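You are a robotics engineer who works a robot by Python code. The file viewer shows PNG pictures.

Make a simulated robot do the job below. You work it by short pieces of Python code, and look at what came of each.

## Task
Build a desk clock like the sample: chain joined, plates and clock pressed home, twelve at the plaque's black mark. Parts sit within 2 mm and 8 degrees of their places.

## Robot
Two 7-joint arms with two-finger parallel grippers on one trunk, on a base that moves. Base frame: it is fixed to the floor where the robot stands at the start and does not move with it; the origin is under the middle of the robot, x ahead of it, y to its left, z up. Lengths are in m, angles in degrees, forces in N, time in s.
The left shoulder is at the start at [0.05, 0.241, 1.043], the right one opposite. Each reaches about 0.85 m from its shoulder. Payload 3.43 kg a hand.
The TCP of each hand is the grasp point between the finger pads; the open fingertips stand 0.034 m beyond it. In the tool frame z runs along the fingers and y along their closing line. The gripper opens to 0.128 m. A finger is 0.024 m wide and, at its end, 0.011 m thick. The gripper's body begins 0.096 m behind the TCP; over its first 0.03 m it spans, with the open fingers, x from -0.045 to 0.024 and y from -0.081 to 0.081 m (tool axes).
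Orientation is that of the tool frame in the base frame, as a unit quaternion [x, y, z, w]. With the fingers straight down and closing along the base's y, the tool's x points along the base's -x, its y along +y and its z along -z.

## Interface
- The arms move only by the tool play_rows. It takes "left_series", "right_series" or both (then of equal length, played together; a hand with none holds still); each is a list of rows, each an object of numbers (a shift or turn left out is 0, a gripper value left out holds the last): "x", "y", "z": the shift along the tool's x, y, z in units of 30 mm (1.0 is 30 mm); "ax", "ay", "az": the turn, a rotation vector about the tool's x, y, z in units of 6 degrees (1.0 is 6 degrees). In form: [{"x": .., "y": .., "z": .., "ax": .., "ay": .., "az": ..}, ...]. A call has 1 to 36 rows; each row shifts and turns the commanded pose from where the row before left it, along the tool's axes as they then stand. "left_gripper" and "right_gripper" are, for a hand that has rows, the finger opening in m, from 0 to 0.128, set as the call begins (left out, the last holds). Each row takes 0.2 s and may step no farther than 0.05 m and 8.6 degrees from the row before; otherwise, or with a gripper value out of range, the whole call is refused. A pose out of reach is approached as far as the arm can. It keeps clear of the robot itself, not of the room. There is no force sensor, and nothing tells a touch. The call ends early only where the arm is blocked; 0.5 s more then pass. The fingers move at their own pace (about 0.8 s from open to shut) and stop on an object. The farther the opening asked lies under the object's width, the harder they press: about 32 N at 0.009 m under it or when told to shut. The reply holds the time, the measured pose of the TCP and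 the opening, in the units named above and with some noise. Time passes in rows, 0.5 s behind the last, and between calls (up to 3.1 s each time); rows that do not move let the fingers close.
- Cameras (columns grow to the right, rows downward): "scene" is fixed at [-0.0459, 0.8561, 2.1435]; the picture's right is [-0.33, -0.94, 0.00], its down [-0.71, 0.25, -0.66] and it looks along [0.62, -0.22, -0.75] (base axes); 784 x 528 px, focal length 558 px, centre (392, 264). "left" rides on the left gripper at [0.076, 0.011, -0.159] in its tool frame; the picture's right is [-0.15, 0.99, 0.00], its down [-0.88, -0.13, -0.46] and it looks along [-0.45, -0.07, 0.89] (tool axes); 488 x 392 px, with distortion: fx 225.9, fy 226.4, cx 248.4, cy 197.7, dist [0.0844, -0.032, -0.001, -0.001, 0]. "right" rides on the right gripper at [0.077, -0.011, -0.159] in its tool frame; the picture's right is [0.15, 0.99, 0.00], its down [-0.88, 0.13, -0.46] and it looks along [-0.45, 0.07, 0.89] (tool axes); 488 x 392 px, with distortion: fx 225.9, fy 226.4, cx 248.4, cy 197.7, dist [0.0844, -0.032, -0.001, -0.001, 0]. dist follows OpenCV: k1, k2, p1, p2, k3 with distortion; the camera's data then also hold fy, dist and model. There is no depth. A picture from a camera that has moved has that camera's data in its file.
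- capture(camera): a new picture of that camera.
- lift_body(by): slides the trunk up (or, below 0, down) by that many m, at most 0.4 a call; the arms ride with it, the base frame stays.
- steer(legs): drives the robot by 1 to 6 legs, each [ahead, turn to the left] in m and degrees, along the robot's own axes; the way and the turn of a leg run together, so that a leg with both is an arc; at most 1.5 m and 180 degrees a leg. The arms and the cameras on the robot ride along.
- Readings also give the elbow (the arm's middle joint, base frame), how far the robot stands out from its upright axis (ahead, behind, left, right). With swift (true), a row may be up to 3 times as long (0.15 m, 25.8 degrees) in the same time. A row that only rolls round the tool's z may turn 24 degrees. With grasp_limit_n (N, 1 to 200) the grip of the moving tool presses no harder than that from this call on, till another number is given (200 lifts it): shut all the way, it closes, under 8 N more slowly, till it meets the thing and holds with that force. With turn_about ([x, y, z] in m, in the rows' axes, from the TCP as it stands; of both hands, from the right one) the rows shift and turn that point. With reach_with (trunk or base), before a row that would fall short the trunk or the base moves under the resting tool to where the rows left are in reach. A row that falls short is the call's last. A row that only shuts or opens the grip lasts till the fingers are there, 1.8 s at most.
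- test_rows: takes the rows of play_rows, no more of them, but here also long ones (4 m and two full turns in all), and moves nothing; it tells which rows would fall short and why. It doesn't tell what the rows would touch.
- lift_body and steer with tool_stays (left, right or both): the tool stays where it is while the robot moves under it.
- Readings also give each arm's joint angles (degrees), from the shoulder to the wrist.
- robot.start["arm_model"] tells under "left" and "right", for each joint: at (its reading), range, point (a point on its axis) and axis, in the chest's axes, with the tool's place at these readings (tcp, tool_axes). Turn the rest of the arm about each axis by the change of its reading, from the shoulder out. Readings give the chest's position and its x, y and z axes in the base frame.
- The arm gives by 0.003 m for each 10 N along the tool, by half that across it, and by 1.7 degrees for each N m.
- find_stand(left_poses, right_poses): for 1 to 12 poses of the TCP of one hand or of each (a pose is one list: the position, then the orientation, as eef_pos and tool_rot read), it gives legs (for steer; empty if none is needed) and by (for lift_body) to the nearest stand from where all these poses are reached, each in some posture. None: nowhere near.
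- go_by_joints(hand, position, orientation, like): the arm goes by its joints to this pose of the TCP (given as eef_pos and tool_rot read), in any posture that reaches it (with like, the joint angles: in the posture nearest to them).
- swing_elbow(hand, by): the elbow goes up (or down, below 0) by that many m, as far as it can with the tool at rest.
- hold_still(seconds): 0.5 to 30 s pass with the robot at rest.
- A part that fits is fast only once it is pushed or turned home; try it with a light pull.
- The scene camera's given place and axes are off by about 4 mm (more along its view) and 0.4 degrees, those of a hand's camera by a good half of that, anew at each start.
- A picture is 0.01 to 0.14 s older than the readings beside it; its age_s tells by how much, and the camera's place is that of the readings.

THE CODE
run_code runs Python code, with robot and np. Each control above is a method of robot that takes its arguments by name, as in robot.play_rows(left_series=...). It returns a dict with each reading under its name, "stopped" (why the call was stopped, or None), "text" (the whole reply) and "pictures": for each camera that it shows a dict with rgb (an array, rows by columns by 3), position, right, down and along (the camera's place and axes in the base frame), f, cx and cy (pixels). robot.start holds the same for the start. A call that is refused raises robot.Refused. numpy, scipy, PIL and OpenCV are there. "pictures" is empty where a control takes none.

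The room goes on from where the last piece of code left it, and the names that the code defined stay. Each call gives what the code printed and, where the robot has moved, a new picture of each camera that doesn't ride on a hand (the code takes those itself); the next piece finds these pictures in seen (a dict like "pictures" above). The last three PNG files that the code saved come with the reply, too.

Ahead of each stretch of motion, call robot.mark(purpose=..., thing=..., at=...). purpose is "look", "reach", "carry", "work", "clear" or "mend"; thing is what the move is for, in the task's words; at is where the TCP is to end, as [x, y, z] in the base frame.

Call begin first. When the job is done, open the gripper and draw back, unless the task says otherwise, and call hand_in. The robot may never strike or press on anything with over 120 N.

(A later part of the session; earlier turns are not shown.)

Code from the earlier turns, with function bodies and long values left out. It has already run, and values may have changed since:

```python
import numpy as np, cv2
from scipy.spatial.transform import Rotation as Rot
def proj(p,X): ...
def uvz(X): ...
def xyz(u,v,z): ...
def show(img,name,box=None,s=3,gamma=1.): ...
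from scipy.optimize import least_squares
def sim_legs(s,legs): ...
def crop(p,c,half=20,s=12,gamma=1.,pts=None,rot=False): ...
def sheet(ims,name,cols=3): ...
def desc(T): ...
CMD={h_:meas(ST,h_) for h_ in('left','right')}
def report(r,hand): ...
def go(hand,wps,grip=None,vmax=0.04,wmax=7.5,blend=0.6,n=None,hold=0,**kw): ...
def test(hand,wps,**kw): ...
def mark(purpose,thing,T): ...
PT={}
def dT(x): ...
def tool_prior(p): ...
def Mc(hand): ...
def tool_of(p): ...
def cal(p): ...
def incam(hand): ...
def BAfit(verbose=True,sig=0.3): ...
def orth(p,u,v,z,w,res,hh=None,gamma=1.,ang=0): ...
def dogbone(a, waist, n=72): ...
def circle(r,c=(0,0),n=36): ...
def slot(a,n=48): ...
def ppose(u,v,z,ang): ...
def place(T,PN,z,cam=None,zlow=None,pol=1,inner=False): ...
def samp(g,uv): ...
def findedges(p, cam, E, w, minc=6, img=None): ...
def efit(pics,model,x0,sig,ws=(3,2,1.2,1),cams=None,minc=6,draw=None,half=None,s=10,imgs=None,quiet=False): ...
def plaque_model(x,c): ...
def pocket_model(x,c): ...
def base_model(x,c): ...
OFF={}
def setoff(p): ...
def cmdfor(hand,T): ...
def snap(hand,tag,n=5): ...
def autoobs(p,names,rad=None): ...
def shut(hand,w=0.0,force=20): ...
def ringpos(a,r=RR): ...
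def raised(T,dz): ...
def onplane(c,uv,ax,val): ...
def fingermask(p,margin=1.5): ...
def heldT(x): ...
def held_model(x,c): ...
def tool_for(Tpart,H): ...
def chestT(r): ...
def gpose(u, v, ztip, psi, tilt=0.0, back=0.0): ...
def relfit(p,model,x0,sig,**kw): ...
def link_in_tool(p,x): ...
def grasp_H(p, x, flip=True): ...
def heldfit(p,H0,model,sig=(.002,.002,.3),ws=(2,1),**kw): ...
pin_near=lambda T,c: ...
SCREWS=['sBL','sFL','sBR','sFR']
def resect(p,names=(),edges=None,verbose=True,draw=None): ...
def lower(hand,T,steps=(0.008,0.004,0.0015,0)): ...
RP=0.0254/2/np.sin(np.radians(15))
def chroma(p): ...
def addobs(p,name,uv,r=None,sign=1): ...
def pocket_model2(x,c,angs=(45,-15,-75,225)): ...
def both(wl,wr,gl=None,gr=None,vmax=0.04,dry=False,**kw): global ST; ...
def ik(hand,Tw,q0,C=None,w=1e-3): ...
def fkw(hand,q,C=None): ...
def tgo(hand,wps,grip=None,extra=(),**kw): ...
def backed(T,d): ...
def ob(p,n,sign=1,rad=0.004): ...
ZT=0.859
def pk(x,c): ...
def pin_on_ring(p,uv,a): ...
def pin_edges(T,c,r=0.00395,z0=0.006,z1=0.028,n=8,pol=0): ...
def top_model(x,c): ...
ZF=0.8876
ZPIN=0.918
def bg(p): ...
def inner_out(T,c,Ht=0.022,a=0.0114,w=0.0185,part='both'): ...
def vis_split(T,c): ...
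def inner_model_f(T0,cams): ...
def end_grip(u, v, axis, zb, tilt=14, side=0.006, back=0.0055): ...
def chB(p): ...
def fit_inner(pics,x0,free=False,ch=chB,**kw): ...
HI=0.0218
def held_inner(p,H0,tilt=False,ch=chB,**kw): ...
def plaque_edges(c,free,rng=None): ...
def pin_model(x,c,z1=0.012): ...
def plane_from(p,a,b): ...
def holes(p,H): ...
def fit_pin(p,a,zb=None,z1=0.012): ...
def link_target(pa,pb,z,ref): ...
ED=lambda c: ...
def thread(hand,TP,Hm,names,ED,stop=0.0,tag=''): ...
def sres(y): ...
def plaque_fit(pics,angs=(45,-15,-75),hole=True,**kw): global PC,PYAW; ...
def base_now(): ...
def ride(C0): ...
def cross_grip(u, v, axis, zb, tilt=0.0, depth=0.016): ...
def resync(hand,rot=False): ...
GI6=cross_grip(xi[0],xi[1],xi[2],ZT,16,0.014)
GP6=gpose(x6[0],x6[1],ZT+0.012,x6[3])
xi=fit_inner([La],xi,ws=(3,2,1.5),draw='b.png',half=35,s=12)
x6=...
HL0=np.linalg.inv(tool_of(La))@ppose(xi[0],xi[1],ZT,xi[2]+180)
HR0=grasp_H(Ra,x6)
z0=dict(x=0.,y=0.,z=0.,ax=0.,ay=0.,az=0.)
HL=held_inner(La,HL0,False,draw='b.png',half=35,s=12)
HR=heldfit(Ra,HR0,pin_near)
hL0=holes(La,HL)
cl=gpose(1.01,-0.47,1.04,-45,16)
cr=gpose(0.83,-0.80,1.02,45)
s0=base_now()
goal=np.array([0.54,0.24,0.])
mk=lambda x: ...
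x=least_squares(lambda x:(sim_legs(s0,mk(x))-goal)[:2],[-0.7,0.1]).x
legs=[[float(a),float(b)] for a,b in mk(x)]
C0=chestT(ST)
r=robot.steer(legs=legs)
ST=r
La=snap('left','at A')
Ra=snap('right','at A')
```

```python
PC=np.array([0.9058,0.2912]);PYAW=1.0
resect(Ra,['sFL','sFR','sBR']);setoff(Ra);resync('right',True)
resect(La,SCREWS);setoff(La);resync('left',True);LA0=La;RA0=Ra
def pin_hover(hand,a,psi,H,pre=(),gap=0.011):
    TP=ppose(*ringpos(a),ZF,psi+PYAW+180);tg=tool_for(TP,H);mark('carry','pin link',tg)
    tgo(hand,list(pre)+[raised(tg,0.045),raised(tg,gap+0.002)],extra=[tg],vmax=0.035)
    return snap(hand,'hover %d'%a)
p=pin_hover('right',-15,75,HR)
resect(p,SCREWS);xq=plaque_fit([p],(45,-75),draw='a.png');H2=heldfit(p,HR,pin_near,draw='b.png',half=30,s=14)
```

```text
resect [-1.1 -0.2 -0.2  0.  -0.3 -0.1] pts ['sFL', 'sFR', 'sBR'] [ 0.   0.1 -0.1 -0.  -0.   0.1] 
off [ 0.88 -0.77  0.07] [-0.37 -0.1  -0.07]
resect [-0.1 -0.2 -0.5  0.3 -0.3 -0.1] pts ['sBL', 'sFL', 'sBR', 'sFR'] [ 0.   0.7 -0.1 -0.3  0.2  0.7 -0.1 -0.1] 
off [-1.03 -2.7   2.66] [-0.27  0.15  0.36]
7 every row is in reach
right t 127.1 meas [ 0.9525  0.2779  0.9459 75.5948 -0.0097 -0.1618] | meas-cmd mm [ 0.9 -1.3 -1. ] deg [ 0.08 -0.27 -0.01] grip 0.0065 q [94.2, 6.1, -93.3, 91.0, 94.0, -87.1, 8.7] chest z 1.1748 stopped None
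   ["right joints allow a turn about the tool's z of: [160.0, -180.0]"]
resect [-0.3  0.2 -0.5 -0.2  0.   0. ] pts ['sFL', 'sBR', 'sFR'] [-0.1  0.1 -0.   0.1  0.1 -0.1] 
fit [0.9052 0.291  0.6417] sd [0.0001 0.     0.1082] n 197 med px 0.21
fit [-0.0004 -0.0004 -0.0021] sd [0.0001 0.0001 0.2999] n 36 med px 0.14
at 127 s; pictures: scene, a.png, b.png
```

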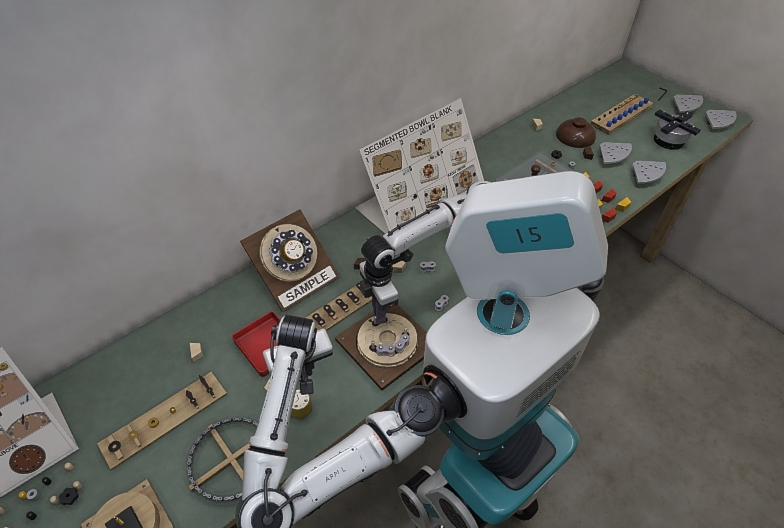

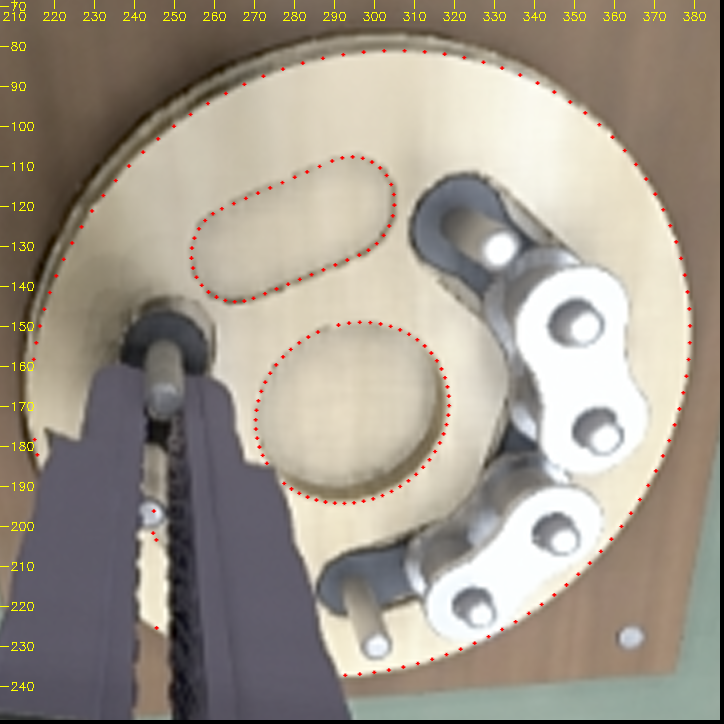

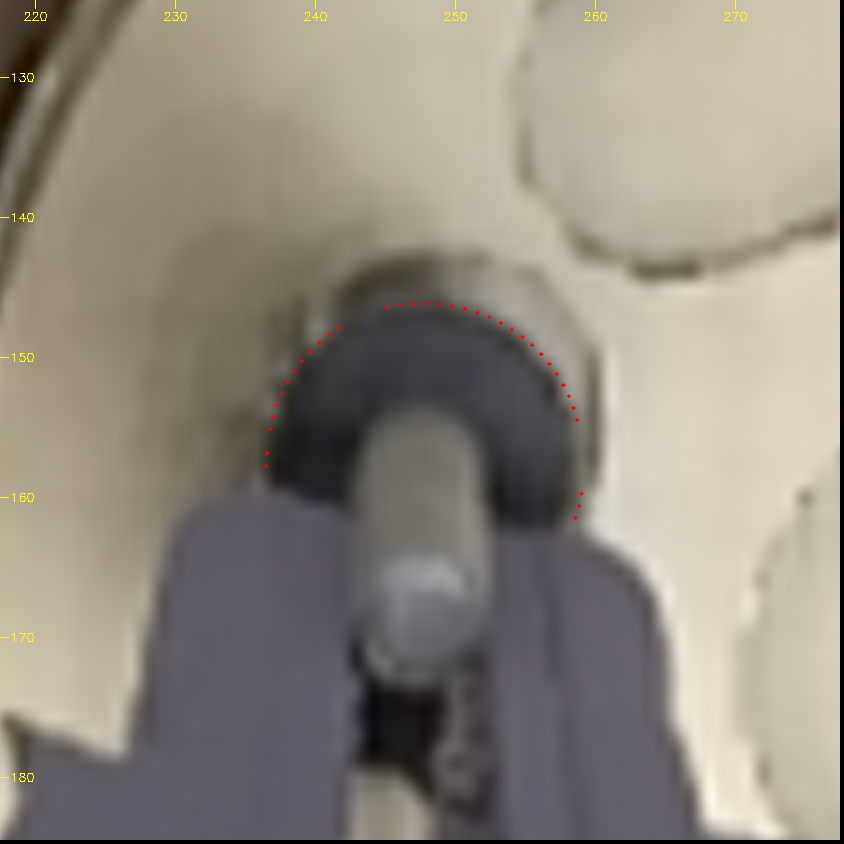

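```python
PC=xq[:2].copy();PYAW=xq[2];setoff(p)
def square(H,y=0.0001):
    # pads square the part: no yaw or roll, centred across
    H=H.copy();ex=H[:3,0].copy();ex[1]=0;ex/=np.linalg.norm(ex);ey=np.array([0,-1.,0]);H[:3,:3]=np.c_[ex,ey,np.cross(ex,ey)];H[1,3]=y;return H
print(HR[:3,3]*1000,H2[:3,3]*1000)
def pin_seat(hand,a,psi,H,angs,names=SCREWS):
    TP=ppose(*ringpos(a),ZF-0.0006,psi+PYAW+180);lower(hand,tool_for(TP,H))
    p=snap(hand,'seat %d'%a);resect(p,names,lambda c:plaque_edges(c,angs));print('link at',uvz((tool_of(p)@H)[:3,3]),'pocket',ringpos(a),ZF);return p
Hm=square(HR);Hm[0,3]-=0.00015
p=pin_seat('right',-15,75,Hm,['hole',-75])
sheet([crop(p,(246,165),(30,30),14,.7)],'b.png',1)
```

```text
off [ 0.72 -1.03 -0.58] [-0.16  0.18  0.03]
[-0.4034  0.1113 46.3135] [-0.8453  0.5572 46.3143]
right t 128.2 meas [ 0.9504  0.2785  0.9341 75.5948 -0.0097 -0.1618] | meas-cmd mm [ 0.1 -1.   0.2] deg [-0.02 -0.47 -0.02] grip 0.0065 q [93.6, 6.0, -93.5, 91.2, 93.4, -86.8, 8.9] chest z 1.1672 stopped None
   ["right joints allow a turn about the tool's z of: [160.0, -180.0]"]
resect [-0.8 -0.2  0.7  2.   0.4  0.3] pts ['sFL', 'sBR', 'sFR'] [-0.   0.4  0.1 -0.1  0.1 -0. ] edges 188 med 0.24
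link at [0.9512 0.2793 0.8878] pocket [0.9511 0.2793] 0.8876
at 128 s; pictures: scene, b.png
```

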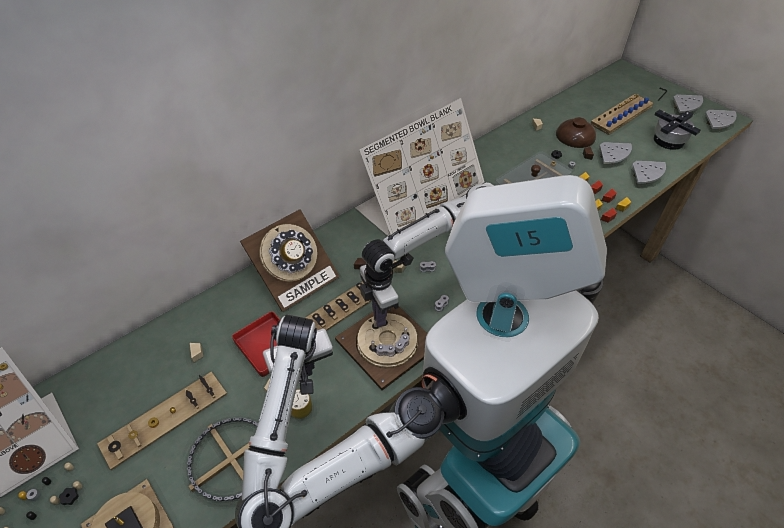

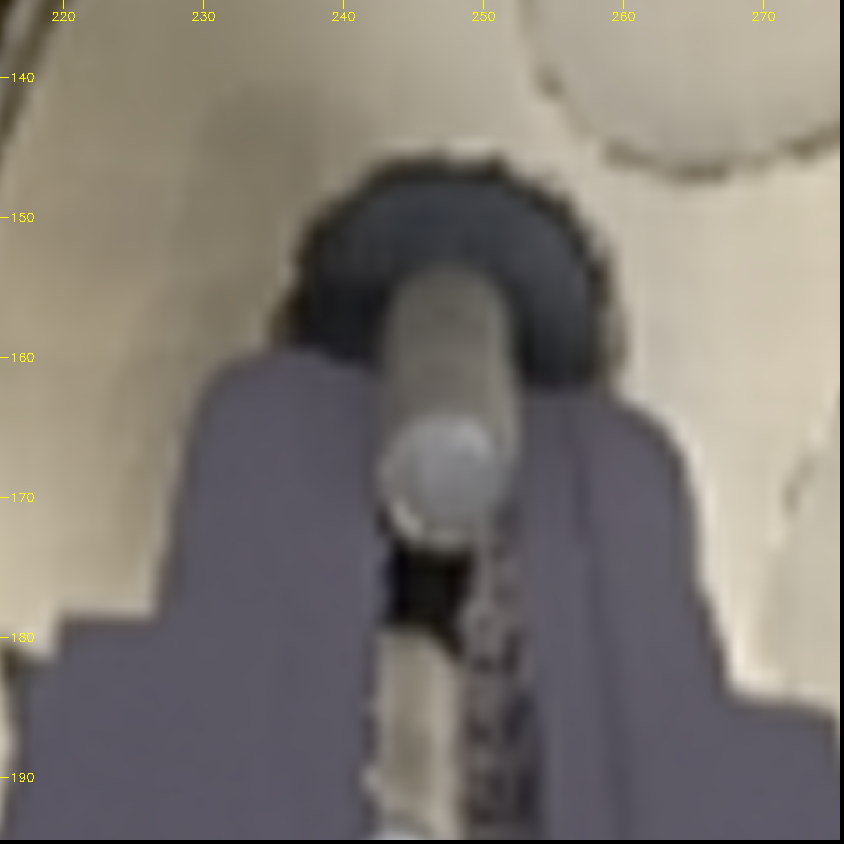

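```python
def release_pin(hand):
    mark('clear','pin link',raised(CMD[hand],0.05));shut(hand,0.024);return snap(hand,'released')
def pin_above(hand,u,v,ang,z=0.985):
    G=gpose(u,v,ZT+0.012,ang);mark('reach','pin link',G)
    up=CMD[hand].copy();up[2,3]=z
    top=G.copy();top[2,3]=z
    tgo(hand,[up,top,raised(G,0.032)],extra=[G],vmax=0.04)
    p=snap(hand,'above pin');x=efit([p],base_model,[u,v,ZT,ang,0.0101,0.016,0.0025],[.005,.005,1e-5,4,.001,.001,1e-5],ws=(5,3,2,1.2,1),draw='b.png',half=35,s=12);setoff(p);return p,x
pr=release_pin('right');show(pr['rgb'],'c.png',(200,70,400,250),5,.8)
p,x4=pin_above('right',0.930,-0.178,80);show(p['rgb'],'a.png',None,2)
```

```text
right t 128.9 meas [ 0.9524  0.2784  0.9339 75.595   0.1521 -0.1716] | meas-cmd mm [ 2.  -1.2  0. ] deg [-0.02 -0.31 -0.03] grip 0.0246 q [93.5, 6.1, -93.6, 91.3, 93.3, -86.6, 8.9] chest z 1.1671 stopped None
   ["right joints allow a turn about the tool's z of: [160.0, -180.0]"]
17 every row is in reach
right t 132.6 meas [ 0.9298 -0.1781  0.9396 80.0566 -0.2498 -0.0566] | meas-cmd mm [-0.2 -0.1  2.6] deg [ 0.06 -0.25 -0.06] grip 0.0246 q [91.5, 81.0, -90.2, 110.5, 90.4, -91.2, -51.0] chest z 1.1672 stopped None
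   ["right joints allow a turn about the tool's z of: [220.0, -120.0]"]
fit [ 0.9291 -0.1776  0.859  78.853   0.0104  0.0164  0.0025] sd [0.0001 0.0001 0.     0.2695 0.0001 0.0002 0.    ] n 68 med px 0.10
off [-0.06 -0.71  2.  ] [-0.3  -0.04  0.11]
at 133 s; pictures: scene, c.png, b.png, a.png
```

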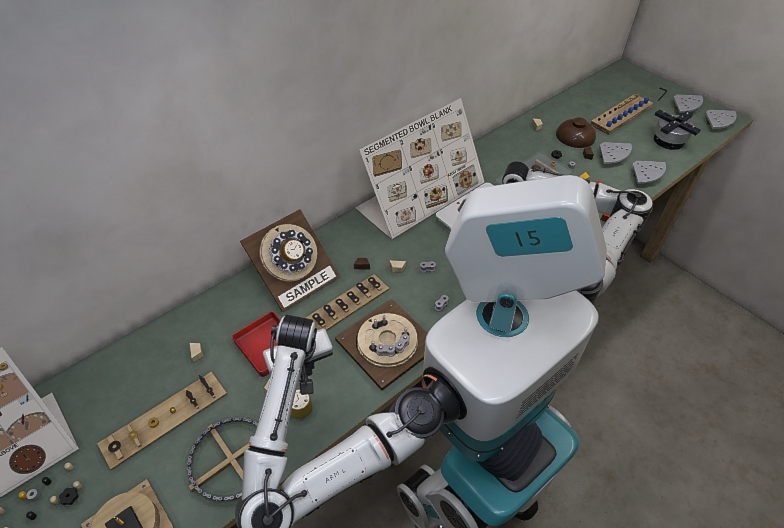

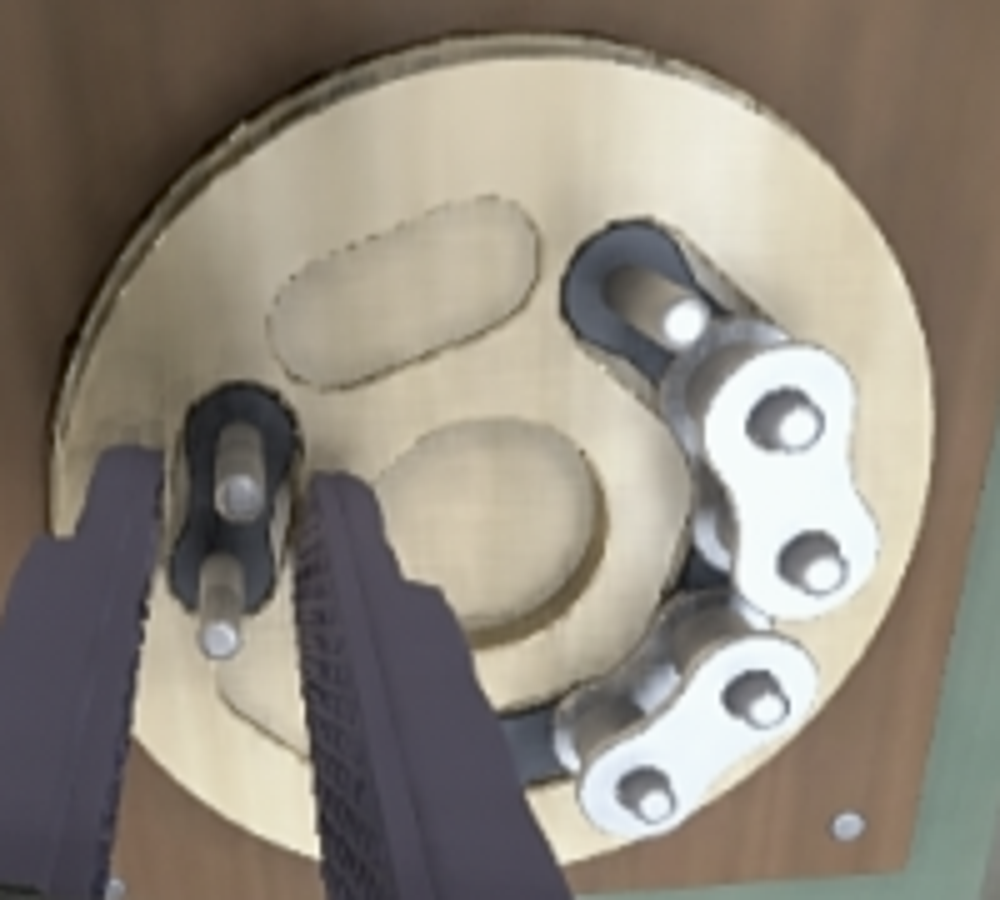

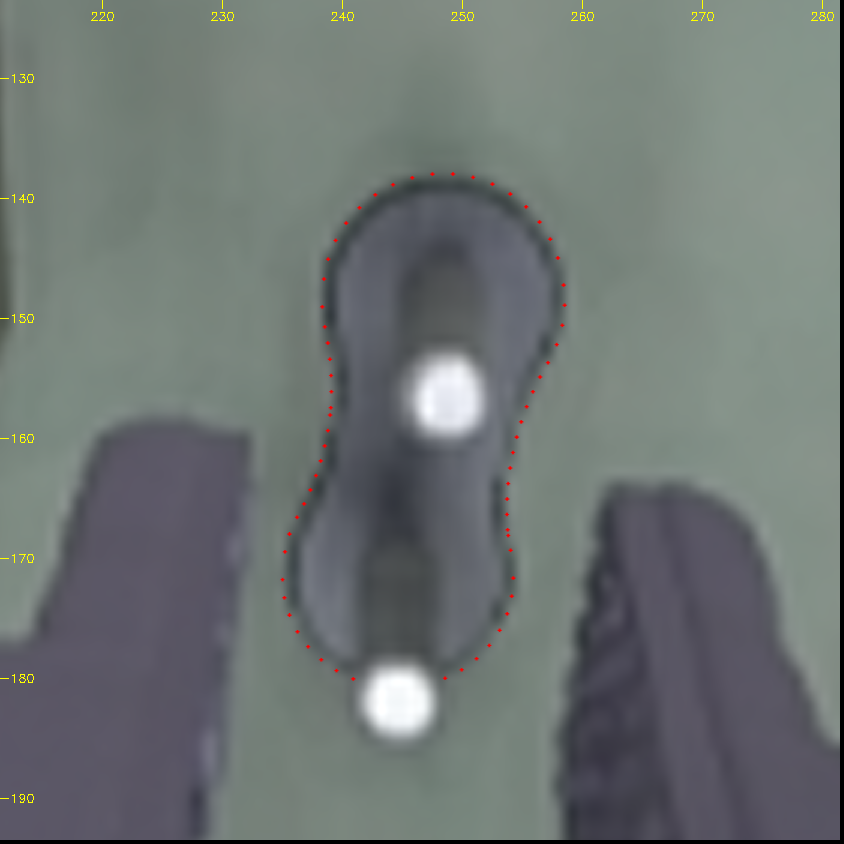

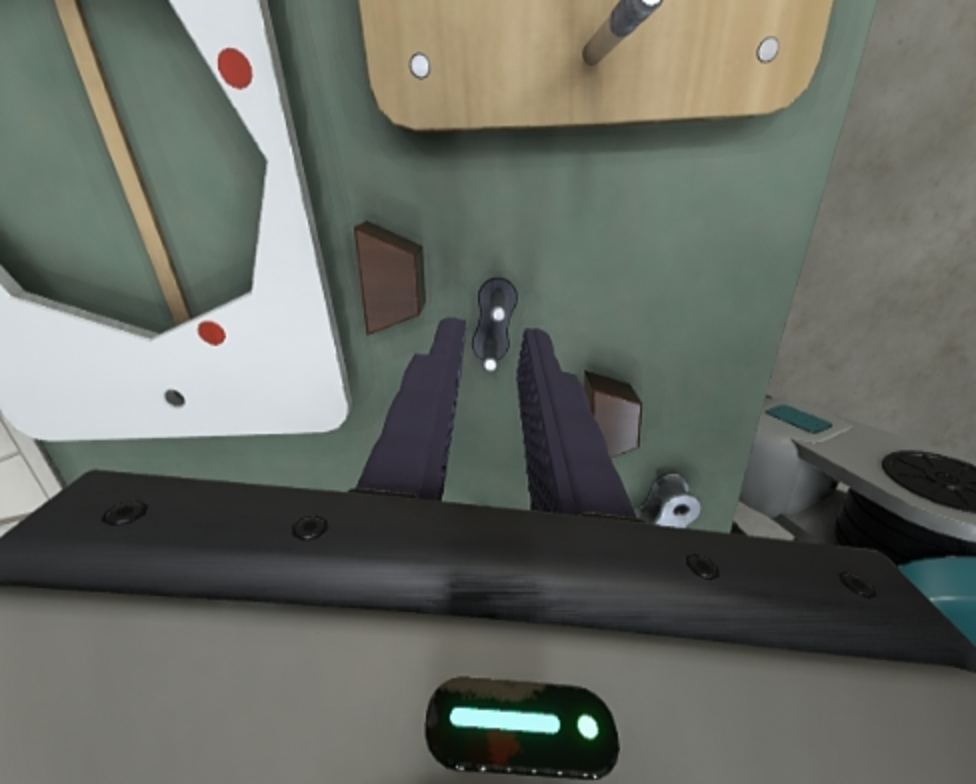

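```python
def pin_pick(hand,x):
    G=gpose(x[0],x[1],ZT+0.012,x[3]);C=cmdfor(hand,G);go(hand,[raised(C,0.018),C],vmax=0.016)
    p=snap(hand,'at pin');x=efit([p],base_model,[x[0],x[1],ZT,x[3],0.0101,0.016,0.0025],[.003,.003,1e-5,4,.001,.001,1e-5],ws=(3,2,1.2,1))
    H0=grasp_H(p,x);e=(H0@[0,0,0.02,1])[:3]*1000;print('pins in hand',e)
    if abs(e[0])>1.6 or abs(e[1])>3: raise RuntimeError('off centre')
    shut(hand,force=18);p=snap(hand,'hold pin');H=heldfit(p,H0,pin_near)
    assert 0.005<ST[hand+'_grip_width']<0.009
    print(H[:3,3]*1000);return square(H),p
HR,ph=pin_pick('right',x4)
up=CMD['right'].copy();up[2,3]=0.985
p=pin_hover('right',-75,15,HR,[up])
resect(p,SCREWS);xq=plaque_fit([p],(45,),draw='a.png');H2=heldfit(p,HR,pin_near)
sheet([crop(q,(246,170),(25,30),12,.7) for q in (ph,p)],'b.png',2)
```

```text
right t 133.7 meas [ 0.9296 -0.1788  0.9062 78.8393 -0.1757 -0.1471] | meas-cmd mm [ 0.4 -1.9  3.2] deg [ 0.09 -0.46 -0.25] grip 0.0246 q [87.5, 80.9, -92.1, 110.3, 87.9, -85.8, -49.8] chest z 1.1672 stopped None
   ["right joints allow a turn about the tool's z of: [220.0, -120.0]"]
fit [ 0.9294 -0.1782  0.859  79.2452  0.0105  0.0168  0.0025] sd [0.0001 0.0001 0.     0.2377 0.0001 0.0002 0.    ] n 66 med px 0.09
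pins in hand [-1.1565  0.8323 27.1948]
right t 135.3 meas [ 0.93   -0.1774  0.9051 78.9273 -0.0289 -0.323 ] | meas-cmd mm [ 0.8 -0.6  2.1] deg [ 0.18 -0.31 -0.42] grip 0.0065 q [87.4, 80.9, -92.0, 110.5, 87.9, -85.8, -49.6] chest z 1.1672 stopped None
   ["right joints allow a turn about the tool's z of: [220.0, -120.0]"]
fit [0.0008 0.0008 0.0034] sd [0.0001 0.0001 0.3   ] n 44 med px 0.05
[-0.4358  0.1124 47.1996]
18 every row is in reach
right t 139.2 meas [ 0.9177  0.2435  0.9468 15.5329 -0.326  -0.2537] | meas-cmd mm [ 0.  -1.7 -1. ] deg [-0.11 -0.21 -0.25] grip 0.0064 q [96.3, 12.9, -93.6, 103.4, 95.7, -86.8, 74.1] chest z 1.1671 stopped None
   ["right joints allow a turn about the tool's z of: [100.0, -240.0]"]
resect [-0.1  0.4  0.4 -0.   0.1  0.3] pts ['sBL', 'sFL', 'sBR', 'sFR'] [-0.1 -0.1 -0.   0.1  0.1 -0.1  0.   0. ] 
fit [0.9055 0.2911 0.4602] sd [0.0001 0.0001 0.1672] n 183 med px 0.28
fit [-0.0002  0.0002  0.0008] sd [0.0001 0.0001 0.2998] n 34 med px 0.09
at 139 s; pictures: scene, a.png, b.png
```

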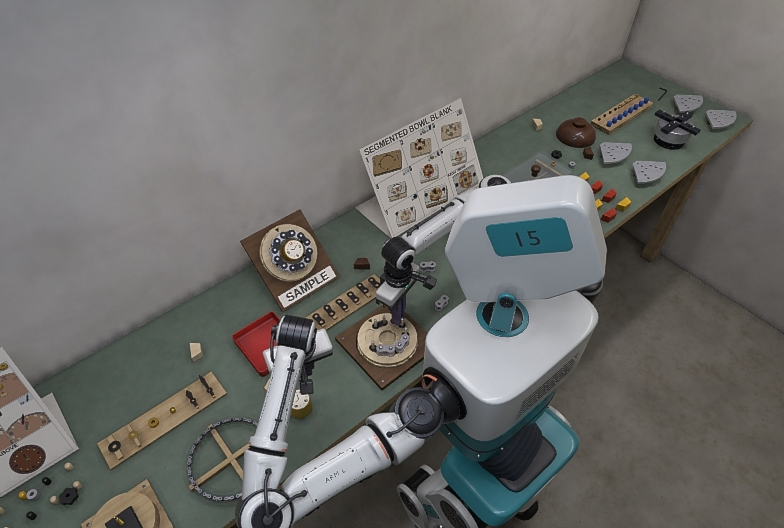

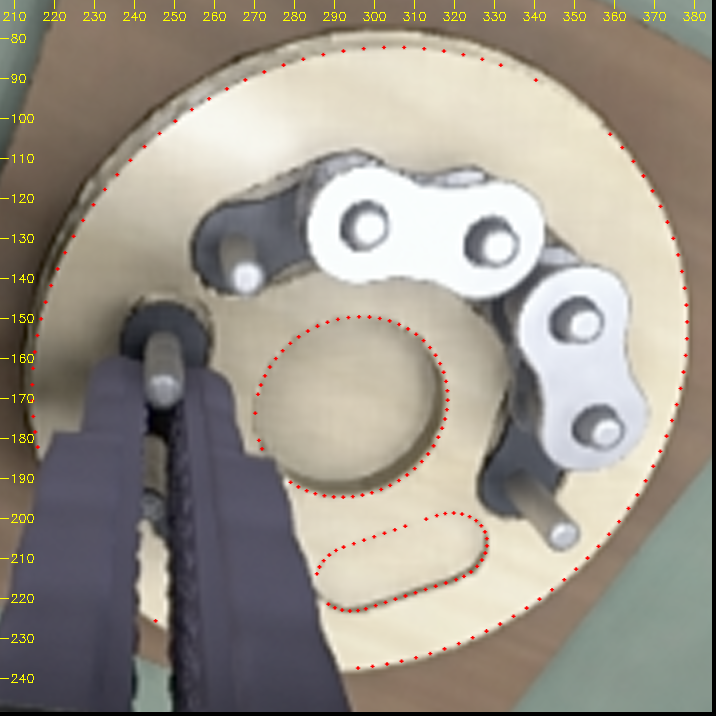

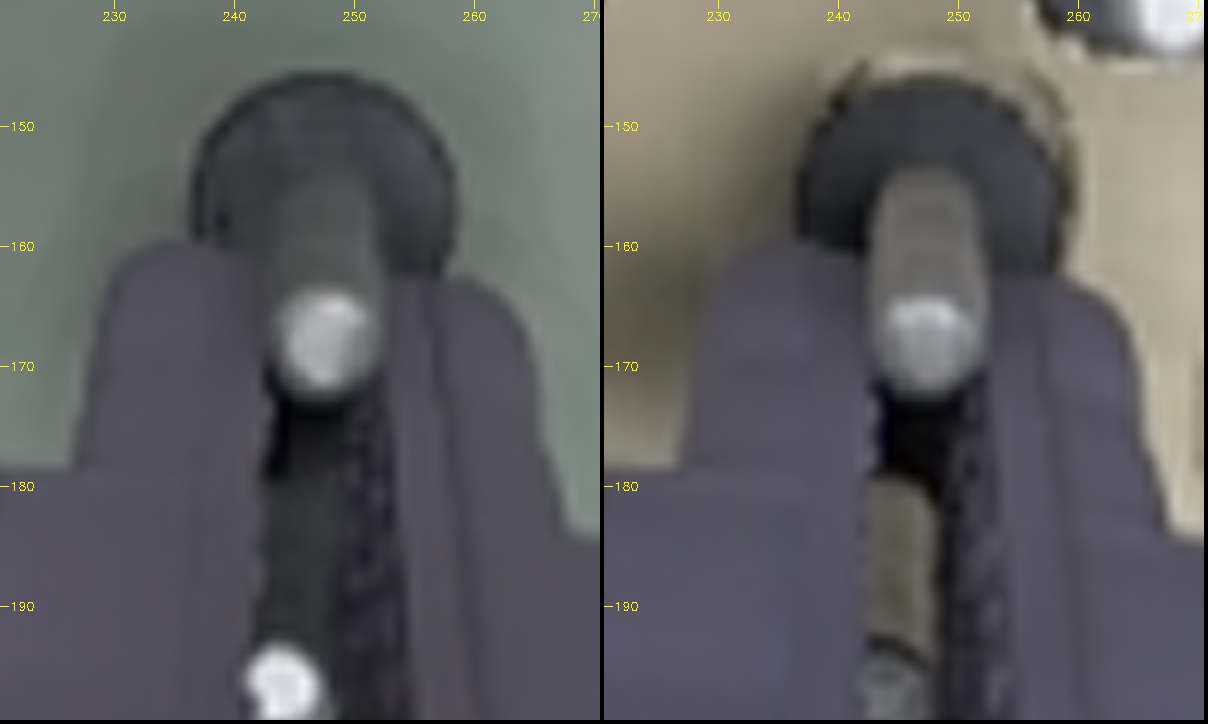

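```python
PC=(PC+2*xq[:2])/3;PYAW=0.58;setoff(p)
print(tool_of(ph)[2,3]-ZT);HR[2,3]=tool_of(ph)[2,3]-ZT;HR=square(heldfit(ph,HR,pin_near));print(HR[:3,3]*1000)
p=pin_seat('right',-75,15,HR,['hole',45])
sheet([crop(p,(246,165),(30,30),14,.7)],'b.png',1)
```

```text
off [-0.19 -1.41 -0.47] [-0.22  0.15 -0.01]
0.04634514005494983
fit [0.0002 0.0001 0.0007] sd [0.0001 0.0001 0.2998] n 44 med px 0.05
[-0.2305  0.1    46.3456]
right t 140.3 meas [ 0.9191  0.2459  0.9352 15.7873  0.0364  0.1087] | meas-cmd mm [ 0.9 -0.8  1.4] deg [ 0.19 -0.05 -0.07] grip 0.0064 q [95.0, 12.8, -94.5, 103.6, 93.9, -85.5, 74.3] chest z 1.1671 stopped None
   ["right joints allow a turn about the tool's z of: [100.0, -240.0]"]
fail 63 sBL [320.6417 257.4905] None
resect [ 0.6  1.   1.   2.1 -0.3 -0.4] pts ['sFL', 'sBR', 'sFR'] [ 0.1  0.2  0.1 -0.1 -0.3  0.4] edges 183 med 0.30
link at [0.9182 0.2457 0.8882] pocket [0.9181 0.2454] 0.8876
at 140 s; pictures: scene, b.png
```

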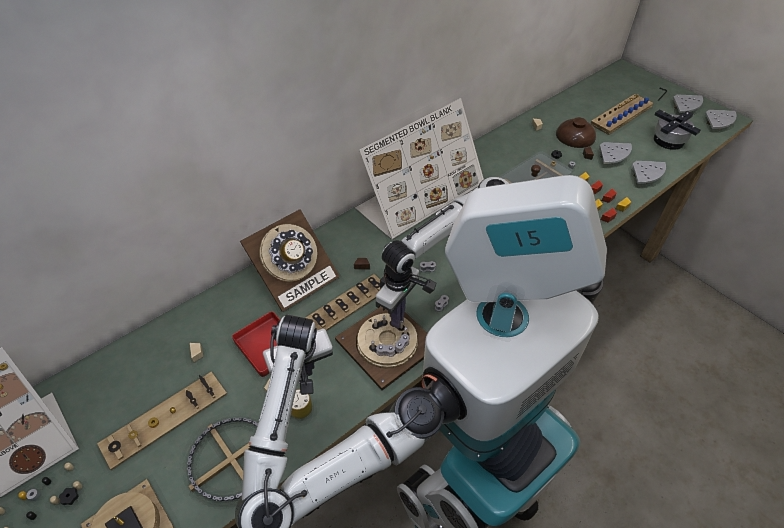

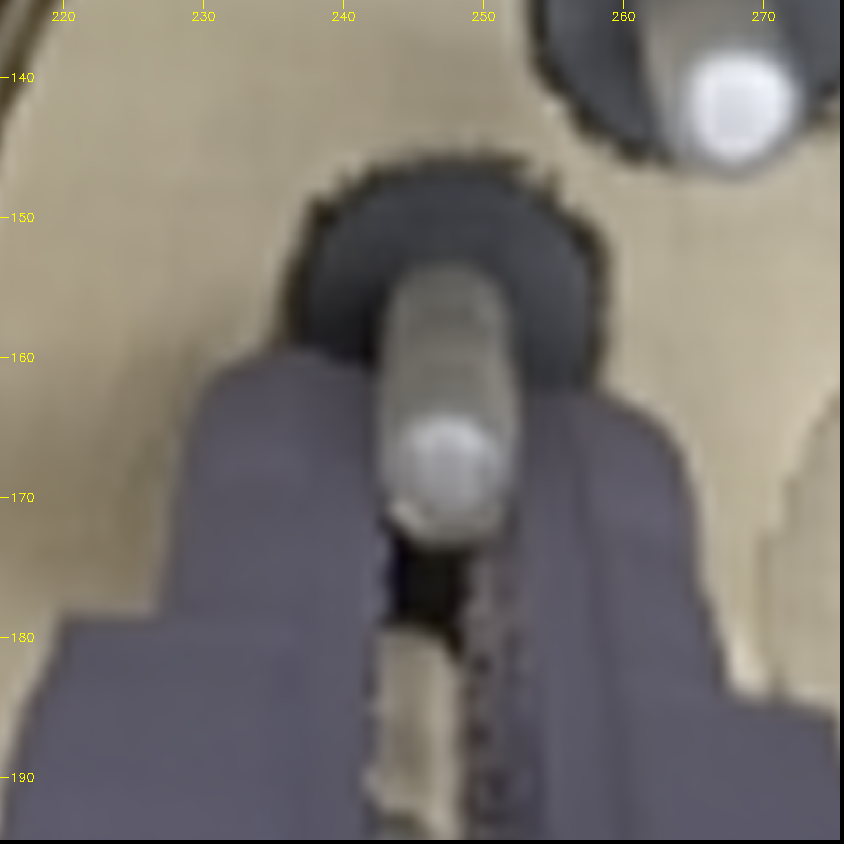

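```python
pr=release_pin('right');resect(pr,['sFL','sBR','sFR'],lambda c:plaque_edges(c,['hole',45]))
def pinsheet(p,name,angs=range(0,360,30),cen=None,half=(75,65),s=9,z=None):
    c=cal(p);pts=[place(ppose(*ringpos(a,RP),z or ZPIN,0),circle(.003,n=12),0)[:,:3] for a in angs]
    sheet([crop(p,proj(c,xyz(*PC,0.91))[0] if cen is None else cen,half,s,.8,proj(c,np.vstack(pts)))],name,1)
pinsheet(pr,'c.png')
p,x3=pin_above('right',0.9285,-0.0375,-20)
```

```text
right t 141.1 meas [ 0.9191  0.2459  0.9351 15.7873  0.0364  0.1087] | meas-cmd mm [ 0.9 -0.8  1.3] deg [ 0.19 -0.05 -0.07] grip 0.0243 q [95.0, 12.8, -94.5, 103.6, 93.9, -85.5, 74.3] chest z 1.1671 stopped None
   ["right joints allow a turn about the tool's z of: [100.0, -240.0]"]
resect [ 0.6  0.9  1.4  1.  -0.2 -0.2] pts ['sFL', 'sBR', 'sFR'] [ 0.1  0.2 -1.5 -0.3 -0.4  0.4] edges 157 med 0.26
12 every row is in reach
right t 143.9 meas [  0.928   -0.0387   0.9375 -19.6955   0.3421  -0.1194] | meas-cmd mm [-0.5 -1.2  0.5] deg [ 0.3   0.34 -0.12] grip 0.0243 q [96.6, 64.4, -96.5, 120.7, 91.9, -88.1, 75.3] chest z 1.1675 stopped None
   ["right joints allow a turn about the tool's z of: [90.0, -240.0]"]
fit [  0.9293  -0.0377   0.859  -19.7215   0.0103   0.0159   0.0025] sd [0.0001 0.0001 0.     0.2486 0.0001 0.0002 0.    ] n 69 med px 0.08
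off [-0.3  -1.75  0.84] [-0.19 -0.25  0.3 ]
at 144 s; pictures: scene, c.png, b.png
```

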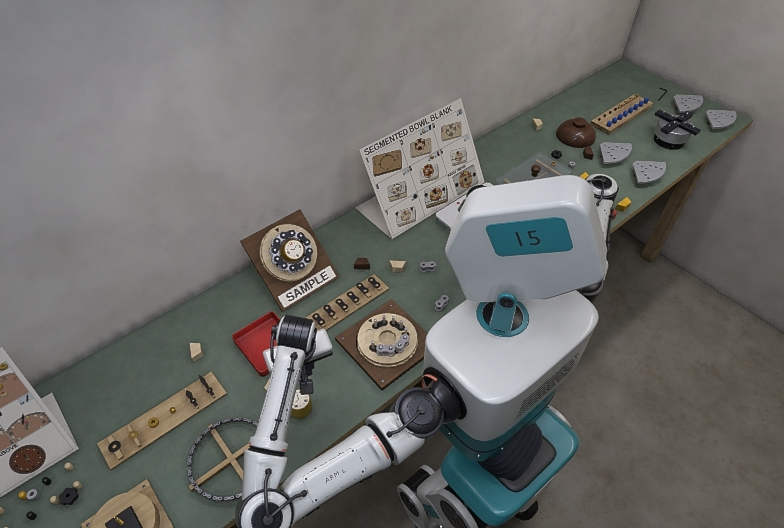

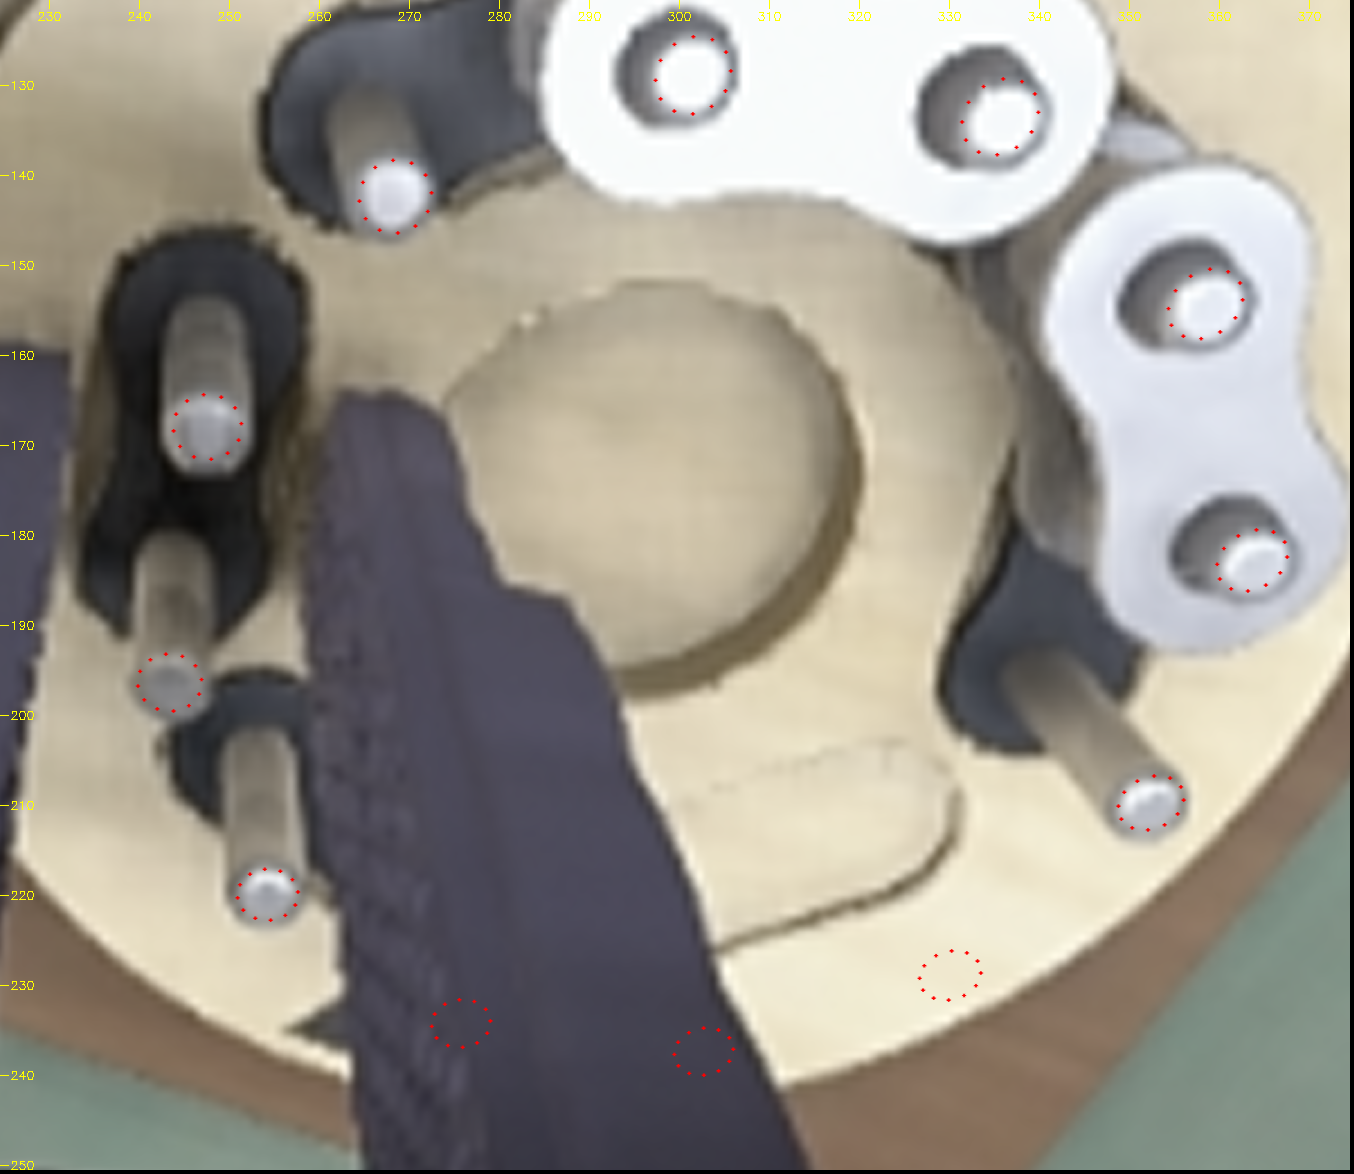

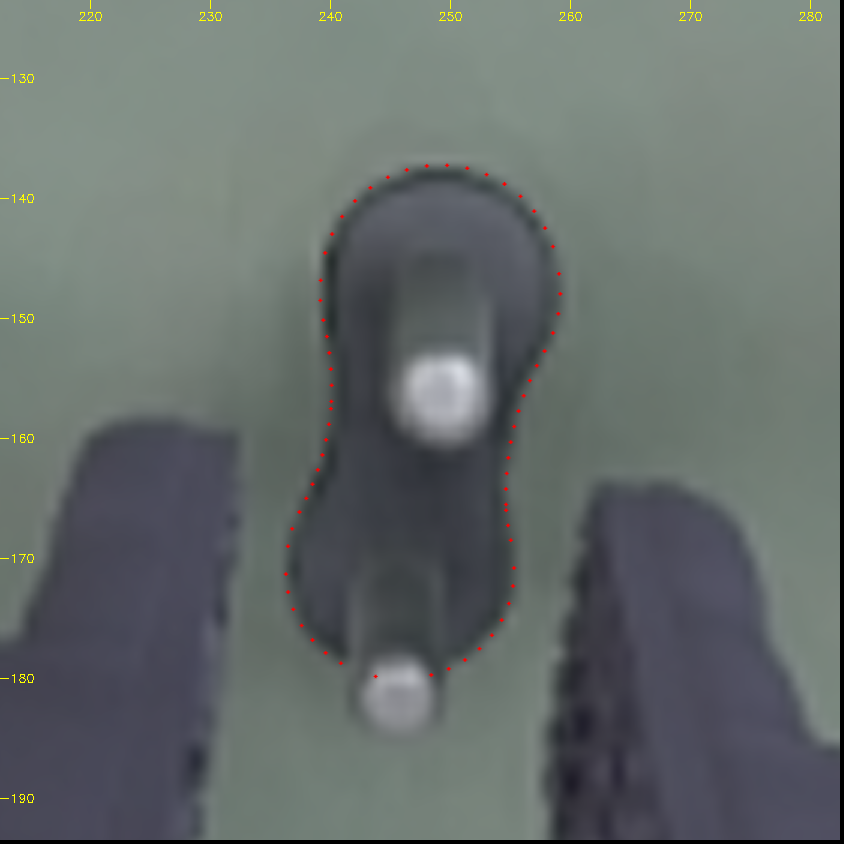

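```python
def pin_pick(hand,x):
    G=gpose(x[0],x[1],ZT+0.012,x[3]);C=cmdfor(hand,G);go(hand,[raised(C,0.018),C],vmax=0.016)
    p=snap(hand,'at pin');x=efit([p],base_model,[x[0],x[1],ZT,x[3],0.0101,0.016,0.0025],[.003,.003,1e-5,4,.001,.001,1e-5],ws=(3,2,1.2,1))
    H0=grasp_H(p,x);e=(H0@[0,0,0.02,1])[:3]*1000;print('pins in hand',e)
    if abs(e[0])>1.6 or abs(e[1])>3: raise RuntimeError('off centre')
    shut(hand,force=18);p=snap(hand,'hold pin');H0[2,3]=tool_of(p)[2,3]-ZT;H=heldfit(p,H0,pin_near)
    assert 0.005<ST[hand+'_grip_width']<0.009
    print(H[:3,3]*1000);return square(H),p
G=gpose(x3[0],x3[1],ZT+0.012,x3[3]);tg=gpose(*ringpos(45),ZF+0.012,-45+PYAW)
r=test('right',[G,raised(G,0.08),raised(tg,0.045),tg])
if 'every row' in r['text']:
    HR,ph=pin_pick('right',x3)
    up=CMD['right'].copy();up[2,3]=0.985
    p=pin_hover('right',45,-45,HR,[up])
    resect(p,SCREWS);xq=plaque_fit([p],(),draw='a.png');H2=heldfit(p,HR,pin_near)
    sheet([crop(q,(246,170),(25,30),12,.7) for q in (ph,p)],'b.png',2)
```

```text
15 every row is in reach
right t 145.0 meas [  0.9284  -0.0377   0.9054 -19.9252  -0.1173  -0.2278] | meas-cmd mm [-1.2 -1.8  1.2] deg [ 0.1   0.18 -0.32] grip 0.0243 q [92.6, 63.8, -98.2, 120.0, 88.1, -84.4, 75.7] chest z 1.1675 stopped None
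   ["right joints allow a turn about the tool's z of: [90.0, -240.0]"]
fit [  0.9287  -0.0381   0.859  -19.6787   0.0102   0.0156   0.0025] sd [0.0001 0.     0.     0.2414 0.0001 0.0001 0.    ] n 68 med px 0.08
pins in hand [-0.0313 -0.0123 26.3338]
right t 146.2 meas [  0.9284  -0.0377   0.9054 -20.0397  -0.1158  -0.1133] | meas-cmd mm [-1.2 -1.8  1.2] deg [-0.02  0.18 -0.21] grip 0.007 q [92.5, 63.8, -98.2, 120.0, 88.1, -84.4, 75.7] chest z 1.1675 stopped None
   ["right joints allow a turn about the tool's z of: [90.0, -240.0]"]
fit [ 0.0001 -0.0001 -0.0006] sd [0.0001 0.0001 0.2998] n 46 med px 0.07
[ 0.0107  0.1116 46.3463]
16 every row is in reach
right t 149.7 meas [  0.9372   0.323    0.9454 -44.3691   0.1352  -0.0893] | meas-cmd mm [-1.4 -1.8 -1.5] deg [ 0.05  0.23 -0.09] grip 0.0066 q [96.9, -2.2, -95.2, 85.4, 97.3, -85.3, 131.0] chest z 1.1688 stopped None
   ["right joints allow a turn about the tool's z of: [40.0, -300.0]"]
fail 68 sBR [196.4297 247.5519] None
resect [-0.   1.  -0.6  0.1 -0.  -0.4] pts ['sBL', 'sFR'] [ 0.3 -0.1 -0.1  0.2] 
fit [0.9054 0.2902 0.8311] sd [0.0001 0.     0.8915] n 145 med px 0.16
fit [-0.0002  0.0002  0.0008] sd [0.0001 0.0001 0.2998] n 39 med px 0.10
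at 150 s; pictures: scene, a.png, b.png
```

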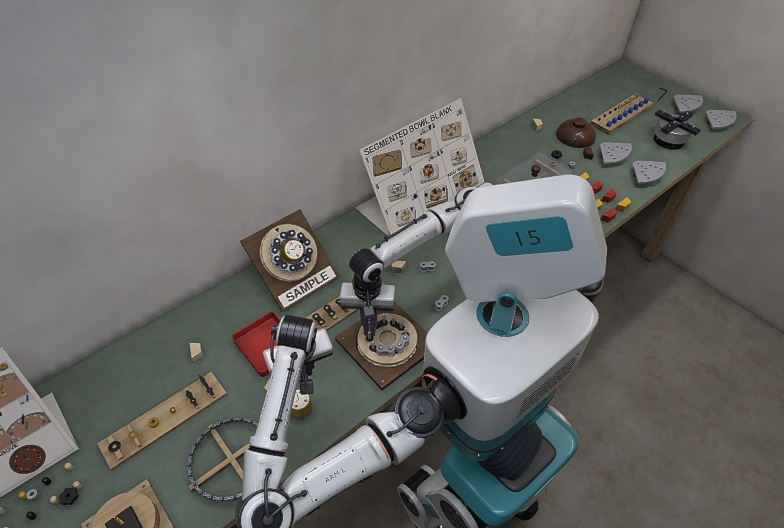

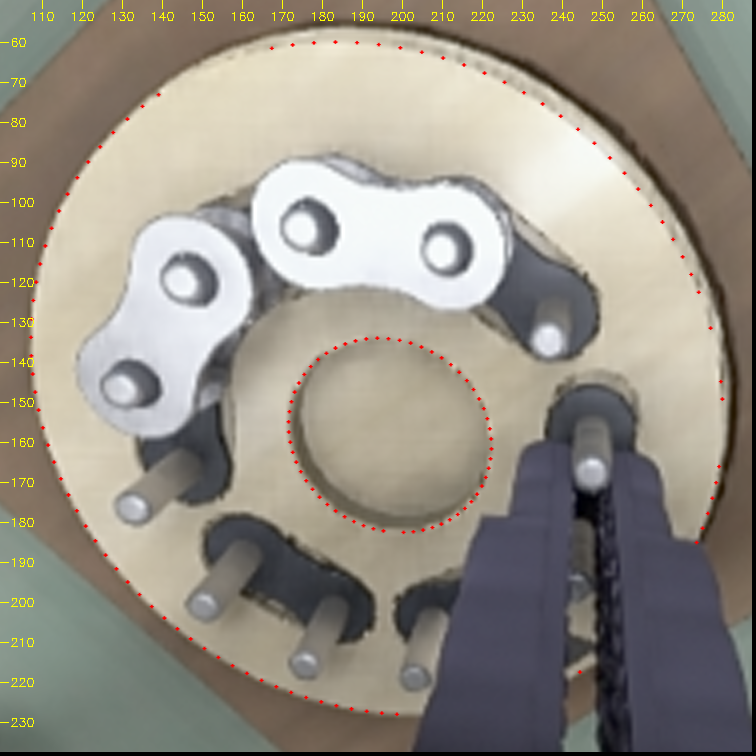

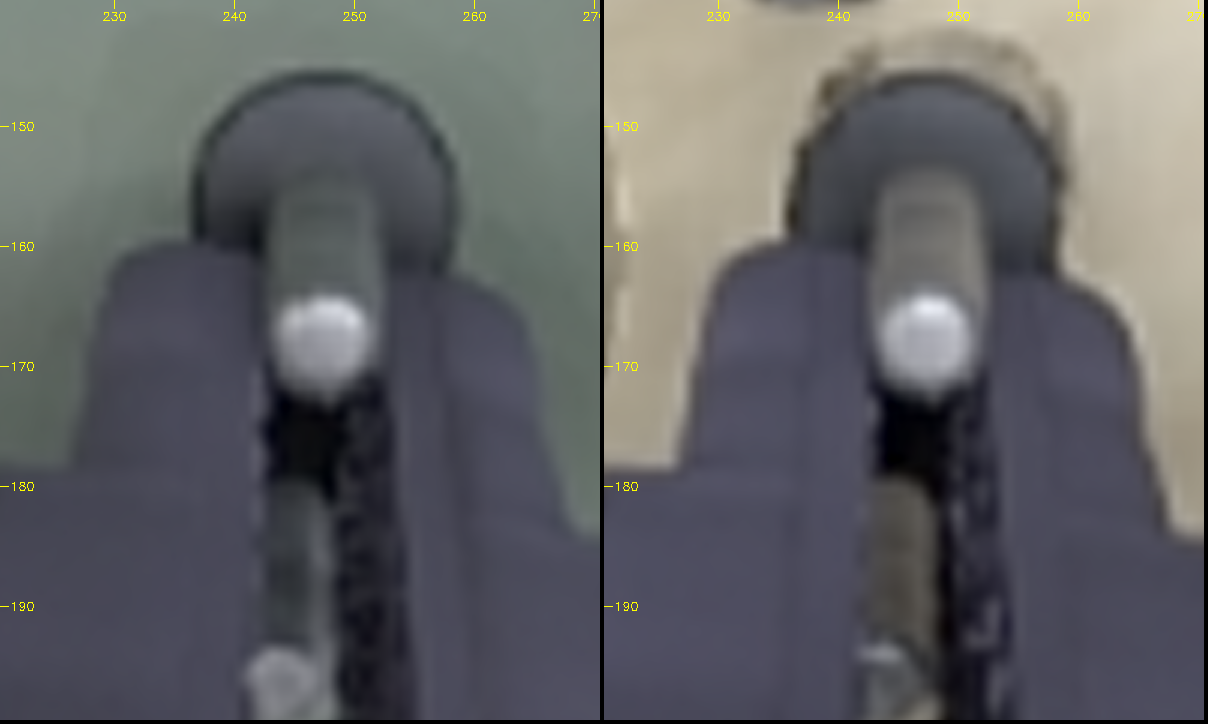

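```python
print(SCREWS, {k:np.round(uvz(v),4) for k,v in PT.items()})
print(PC,PYAW,OFF)
```

```text
['sBL', 'sFL', 'sBR', 'sFR'] {'sFL': array([0.8218, 0.3771, 0.8747]), 'sBL': array([0.9913, 0.3763, 0.8747]), 'sBR': array([0.9904, 0.2068, 0.8747]), 'sFR': array([0.8214, 0.2075, 0.8747]), 'p2b': array([0.9067, 0.4719, 0.8891]), 'p2a': array([0.9173, 0.4953, 0.8891]), 'p1b': array([0.9789, 0.4918, 0.8893]), 'p1a': array([0.9757, 0.5174, 0.8893]), 'r0a': array([1.0687, 0.391 , 0.8751]), 'r0b': array([1.0944, 0.3909, 0.8751]), 'r1a': array([1.0736, 0.3522, 0.8754]), 'r1b': array([1.0992, 0.3502, 0.8754]), 'r2a': array([1.0685, 0.3112, 0.8756]), 'r2b': array([1.0941, 0.3112, 0.8755]), 'r3a': array([1.0686, 0.2714, 0.8754]), 'r3b': array([1.0943, 0.2712, 0.8754]), 'r4a': array([1.0775, 0.2307, 0.8751]), 'r4b': array([1.1031, 0.2307, 0.8751]), 'r5a': array([1.0719, 0.1916, 0.8751]), 'r5b': array([1.1053, 0.1776, 0.868 ]), 'mark': array([0.9858, 0.2795, 0.878 ]), 'q90': array([0.9066, 0.341 , 0.9176]), 'q120': array([0.882 , 0.3345, 0.9176]), 'q150': array([0.864 , 0.3166, 0.9176]), 'q180': array([0.8573, 0.2921, 0.9176]), 'i1a': array([1.3199, 0.6011, 0.8797]), 'i1b': array([1.3275, 0.5767, 0.8797]), 'i2a': array([1.3213, 0.9512, 0.8795]), 'i2b': array([1.322 , 0.9256, 0.8795]), 'wash': array([1.0939, 0.8705, 0.8769]), 'wash2': array([1.0942, 0.9207, 0.875 ]), 'wash3': array([1.0944, 0.9655, 0.8756]), 'ball': array([1.0932, 0.8205, 0.875 ]), 'hh': array([1.0824, 0.7717, 0.875 ]), 'p5a': array([1.327 , 0.7673, 0.8899]), 'p5b': array([1.3526, 0.7688, 0.8899])}
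[0.9054 0.2911] 0.58 {'right': (array([ 0.0004, -0.0017,  0.0008]), array([-0.0015, -0.0053,  0.0052])), 'left': (array([0., 0., 0.]), array([-0.0054,  0.0008,  0.    ]))}
at 150 s; pictures: none, as the robot has not moved
```

```python
p=snap('right','hover45 again',8)
resect(p,SCREWS,lambda c:plaque_edges(c,['hole']))
c=cal(p)
E=plaque_edges(c,['hole',45])
sheet([crop(p,(244,196),(243,195),3,.8,proj(c,E[:,:3]))],'a.png',1)
setoff(p)
print(desc(CMD['right']),uvz((tool_of(p)@HR)[:3,3]),ringpos(45))
```

```text
fail 69 sBR [196.4297 247.5519] None
resect [ 0.6  1.8 -1.3  0.1  0.4 -0. ] pts ['sBL', 'sFR'] [-0.5  0.2 -0.6  0.7] edges 147 med 0.18
off [-0.85 -0.52 -1.05] [-0.08 -0.2  -0.04]
[  0.9386   0.3248   0.9469 -44.42    -0.098   -0.    ] [0.9379 0.3244 0.8996] [0.9386 0.325 ]
at 150 s; pictures: a.png
```

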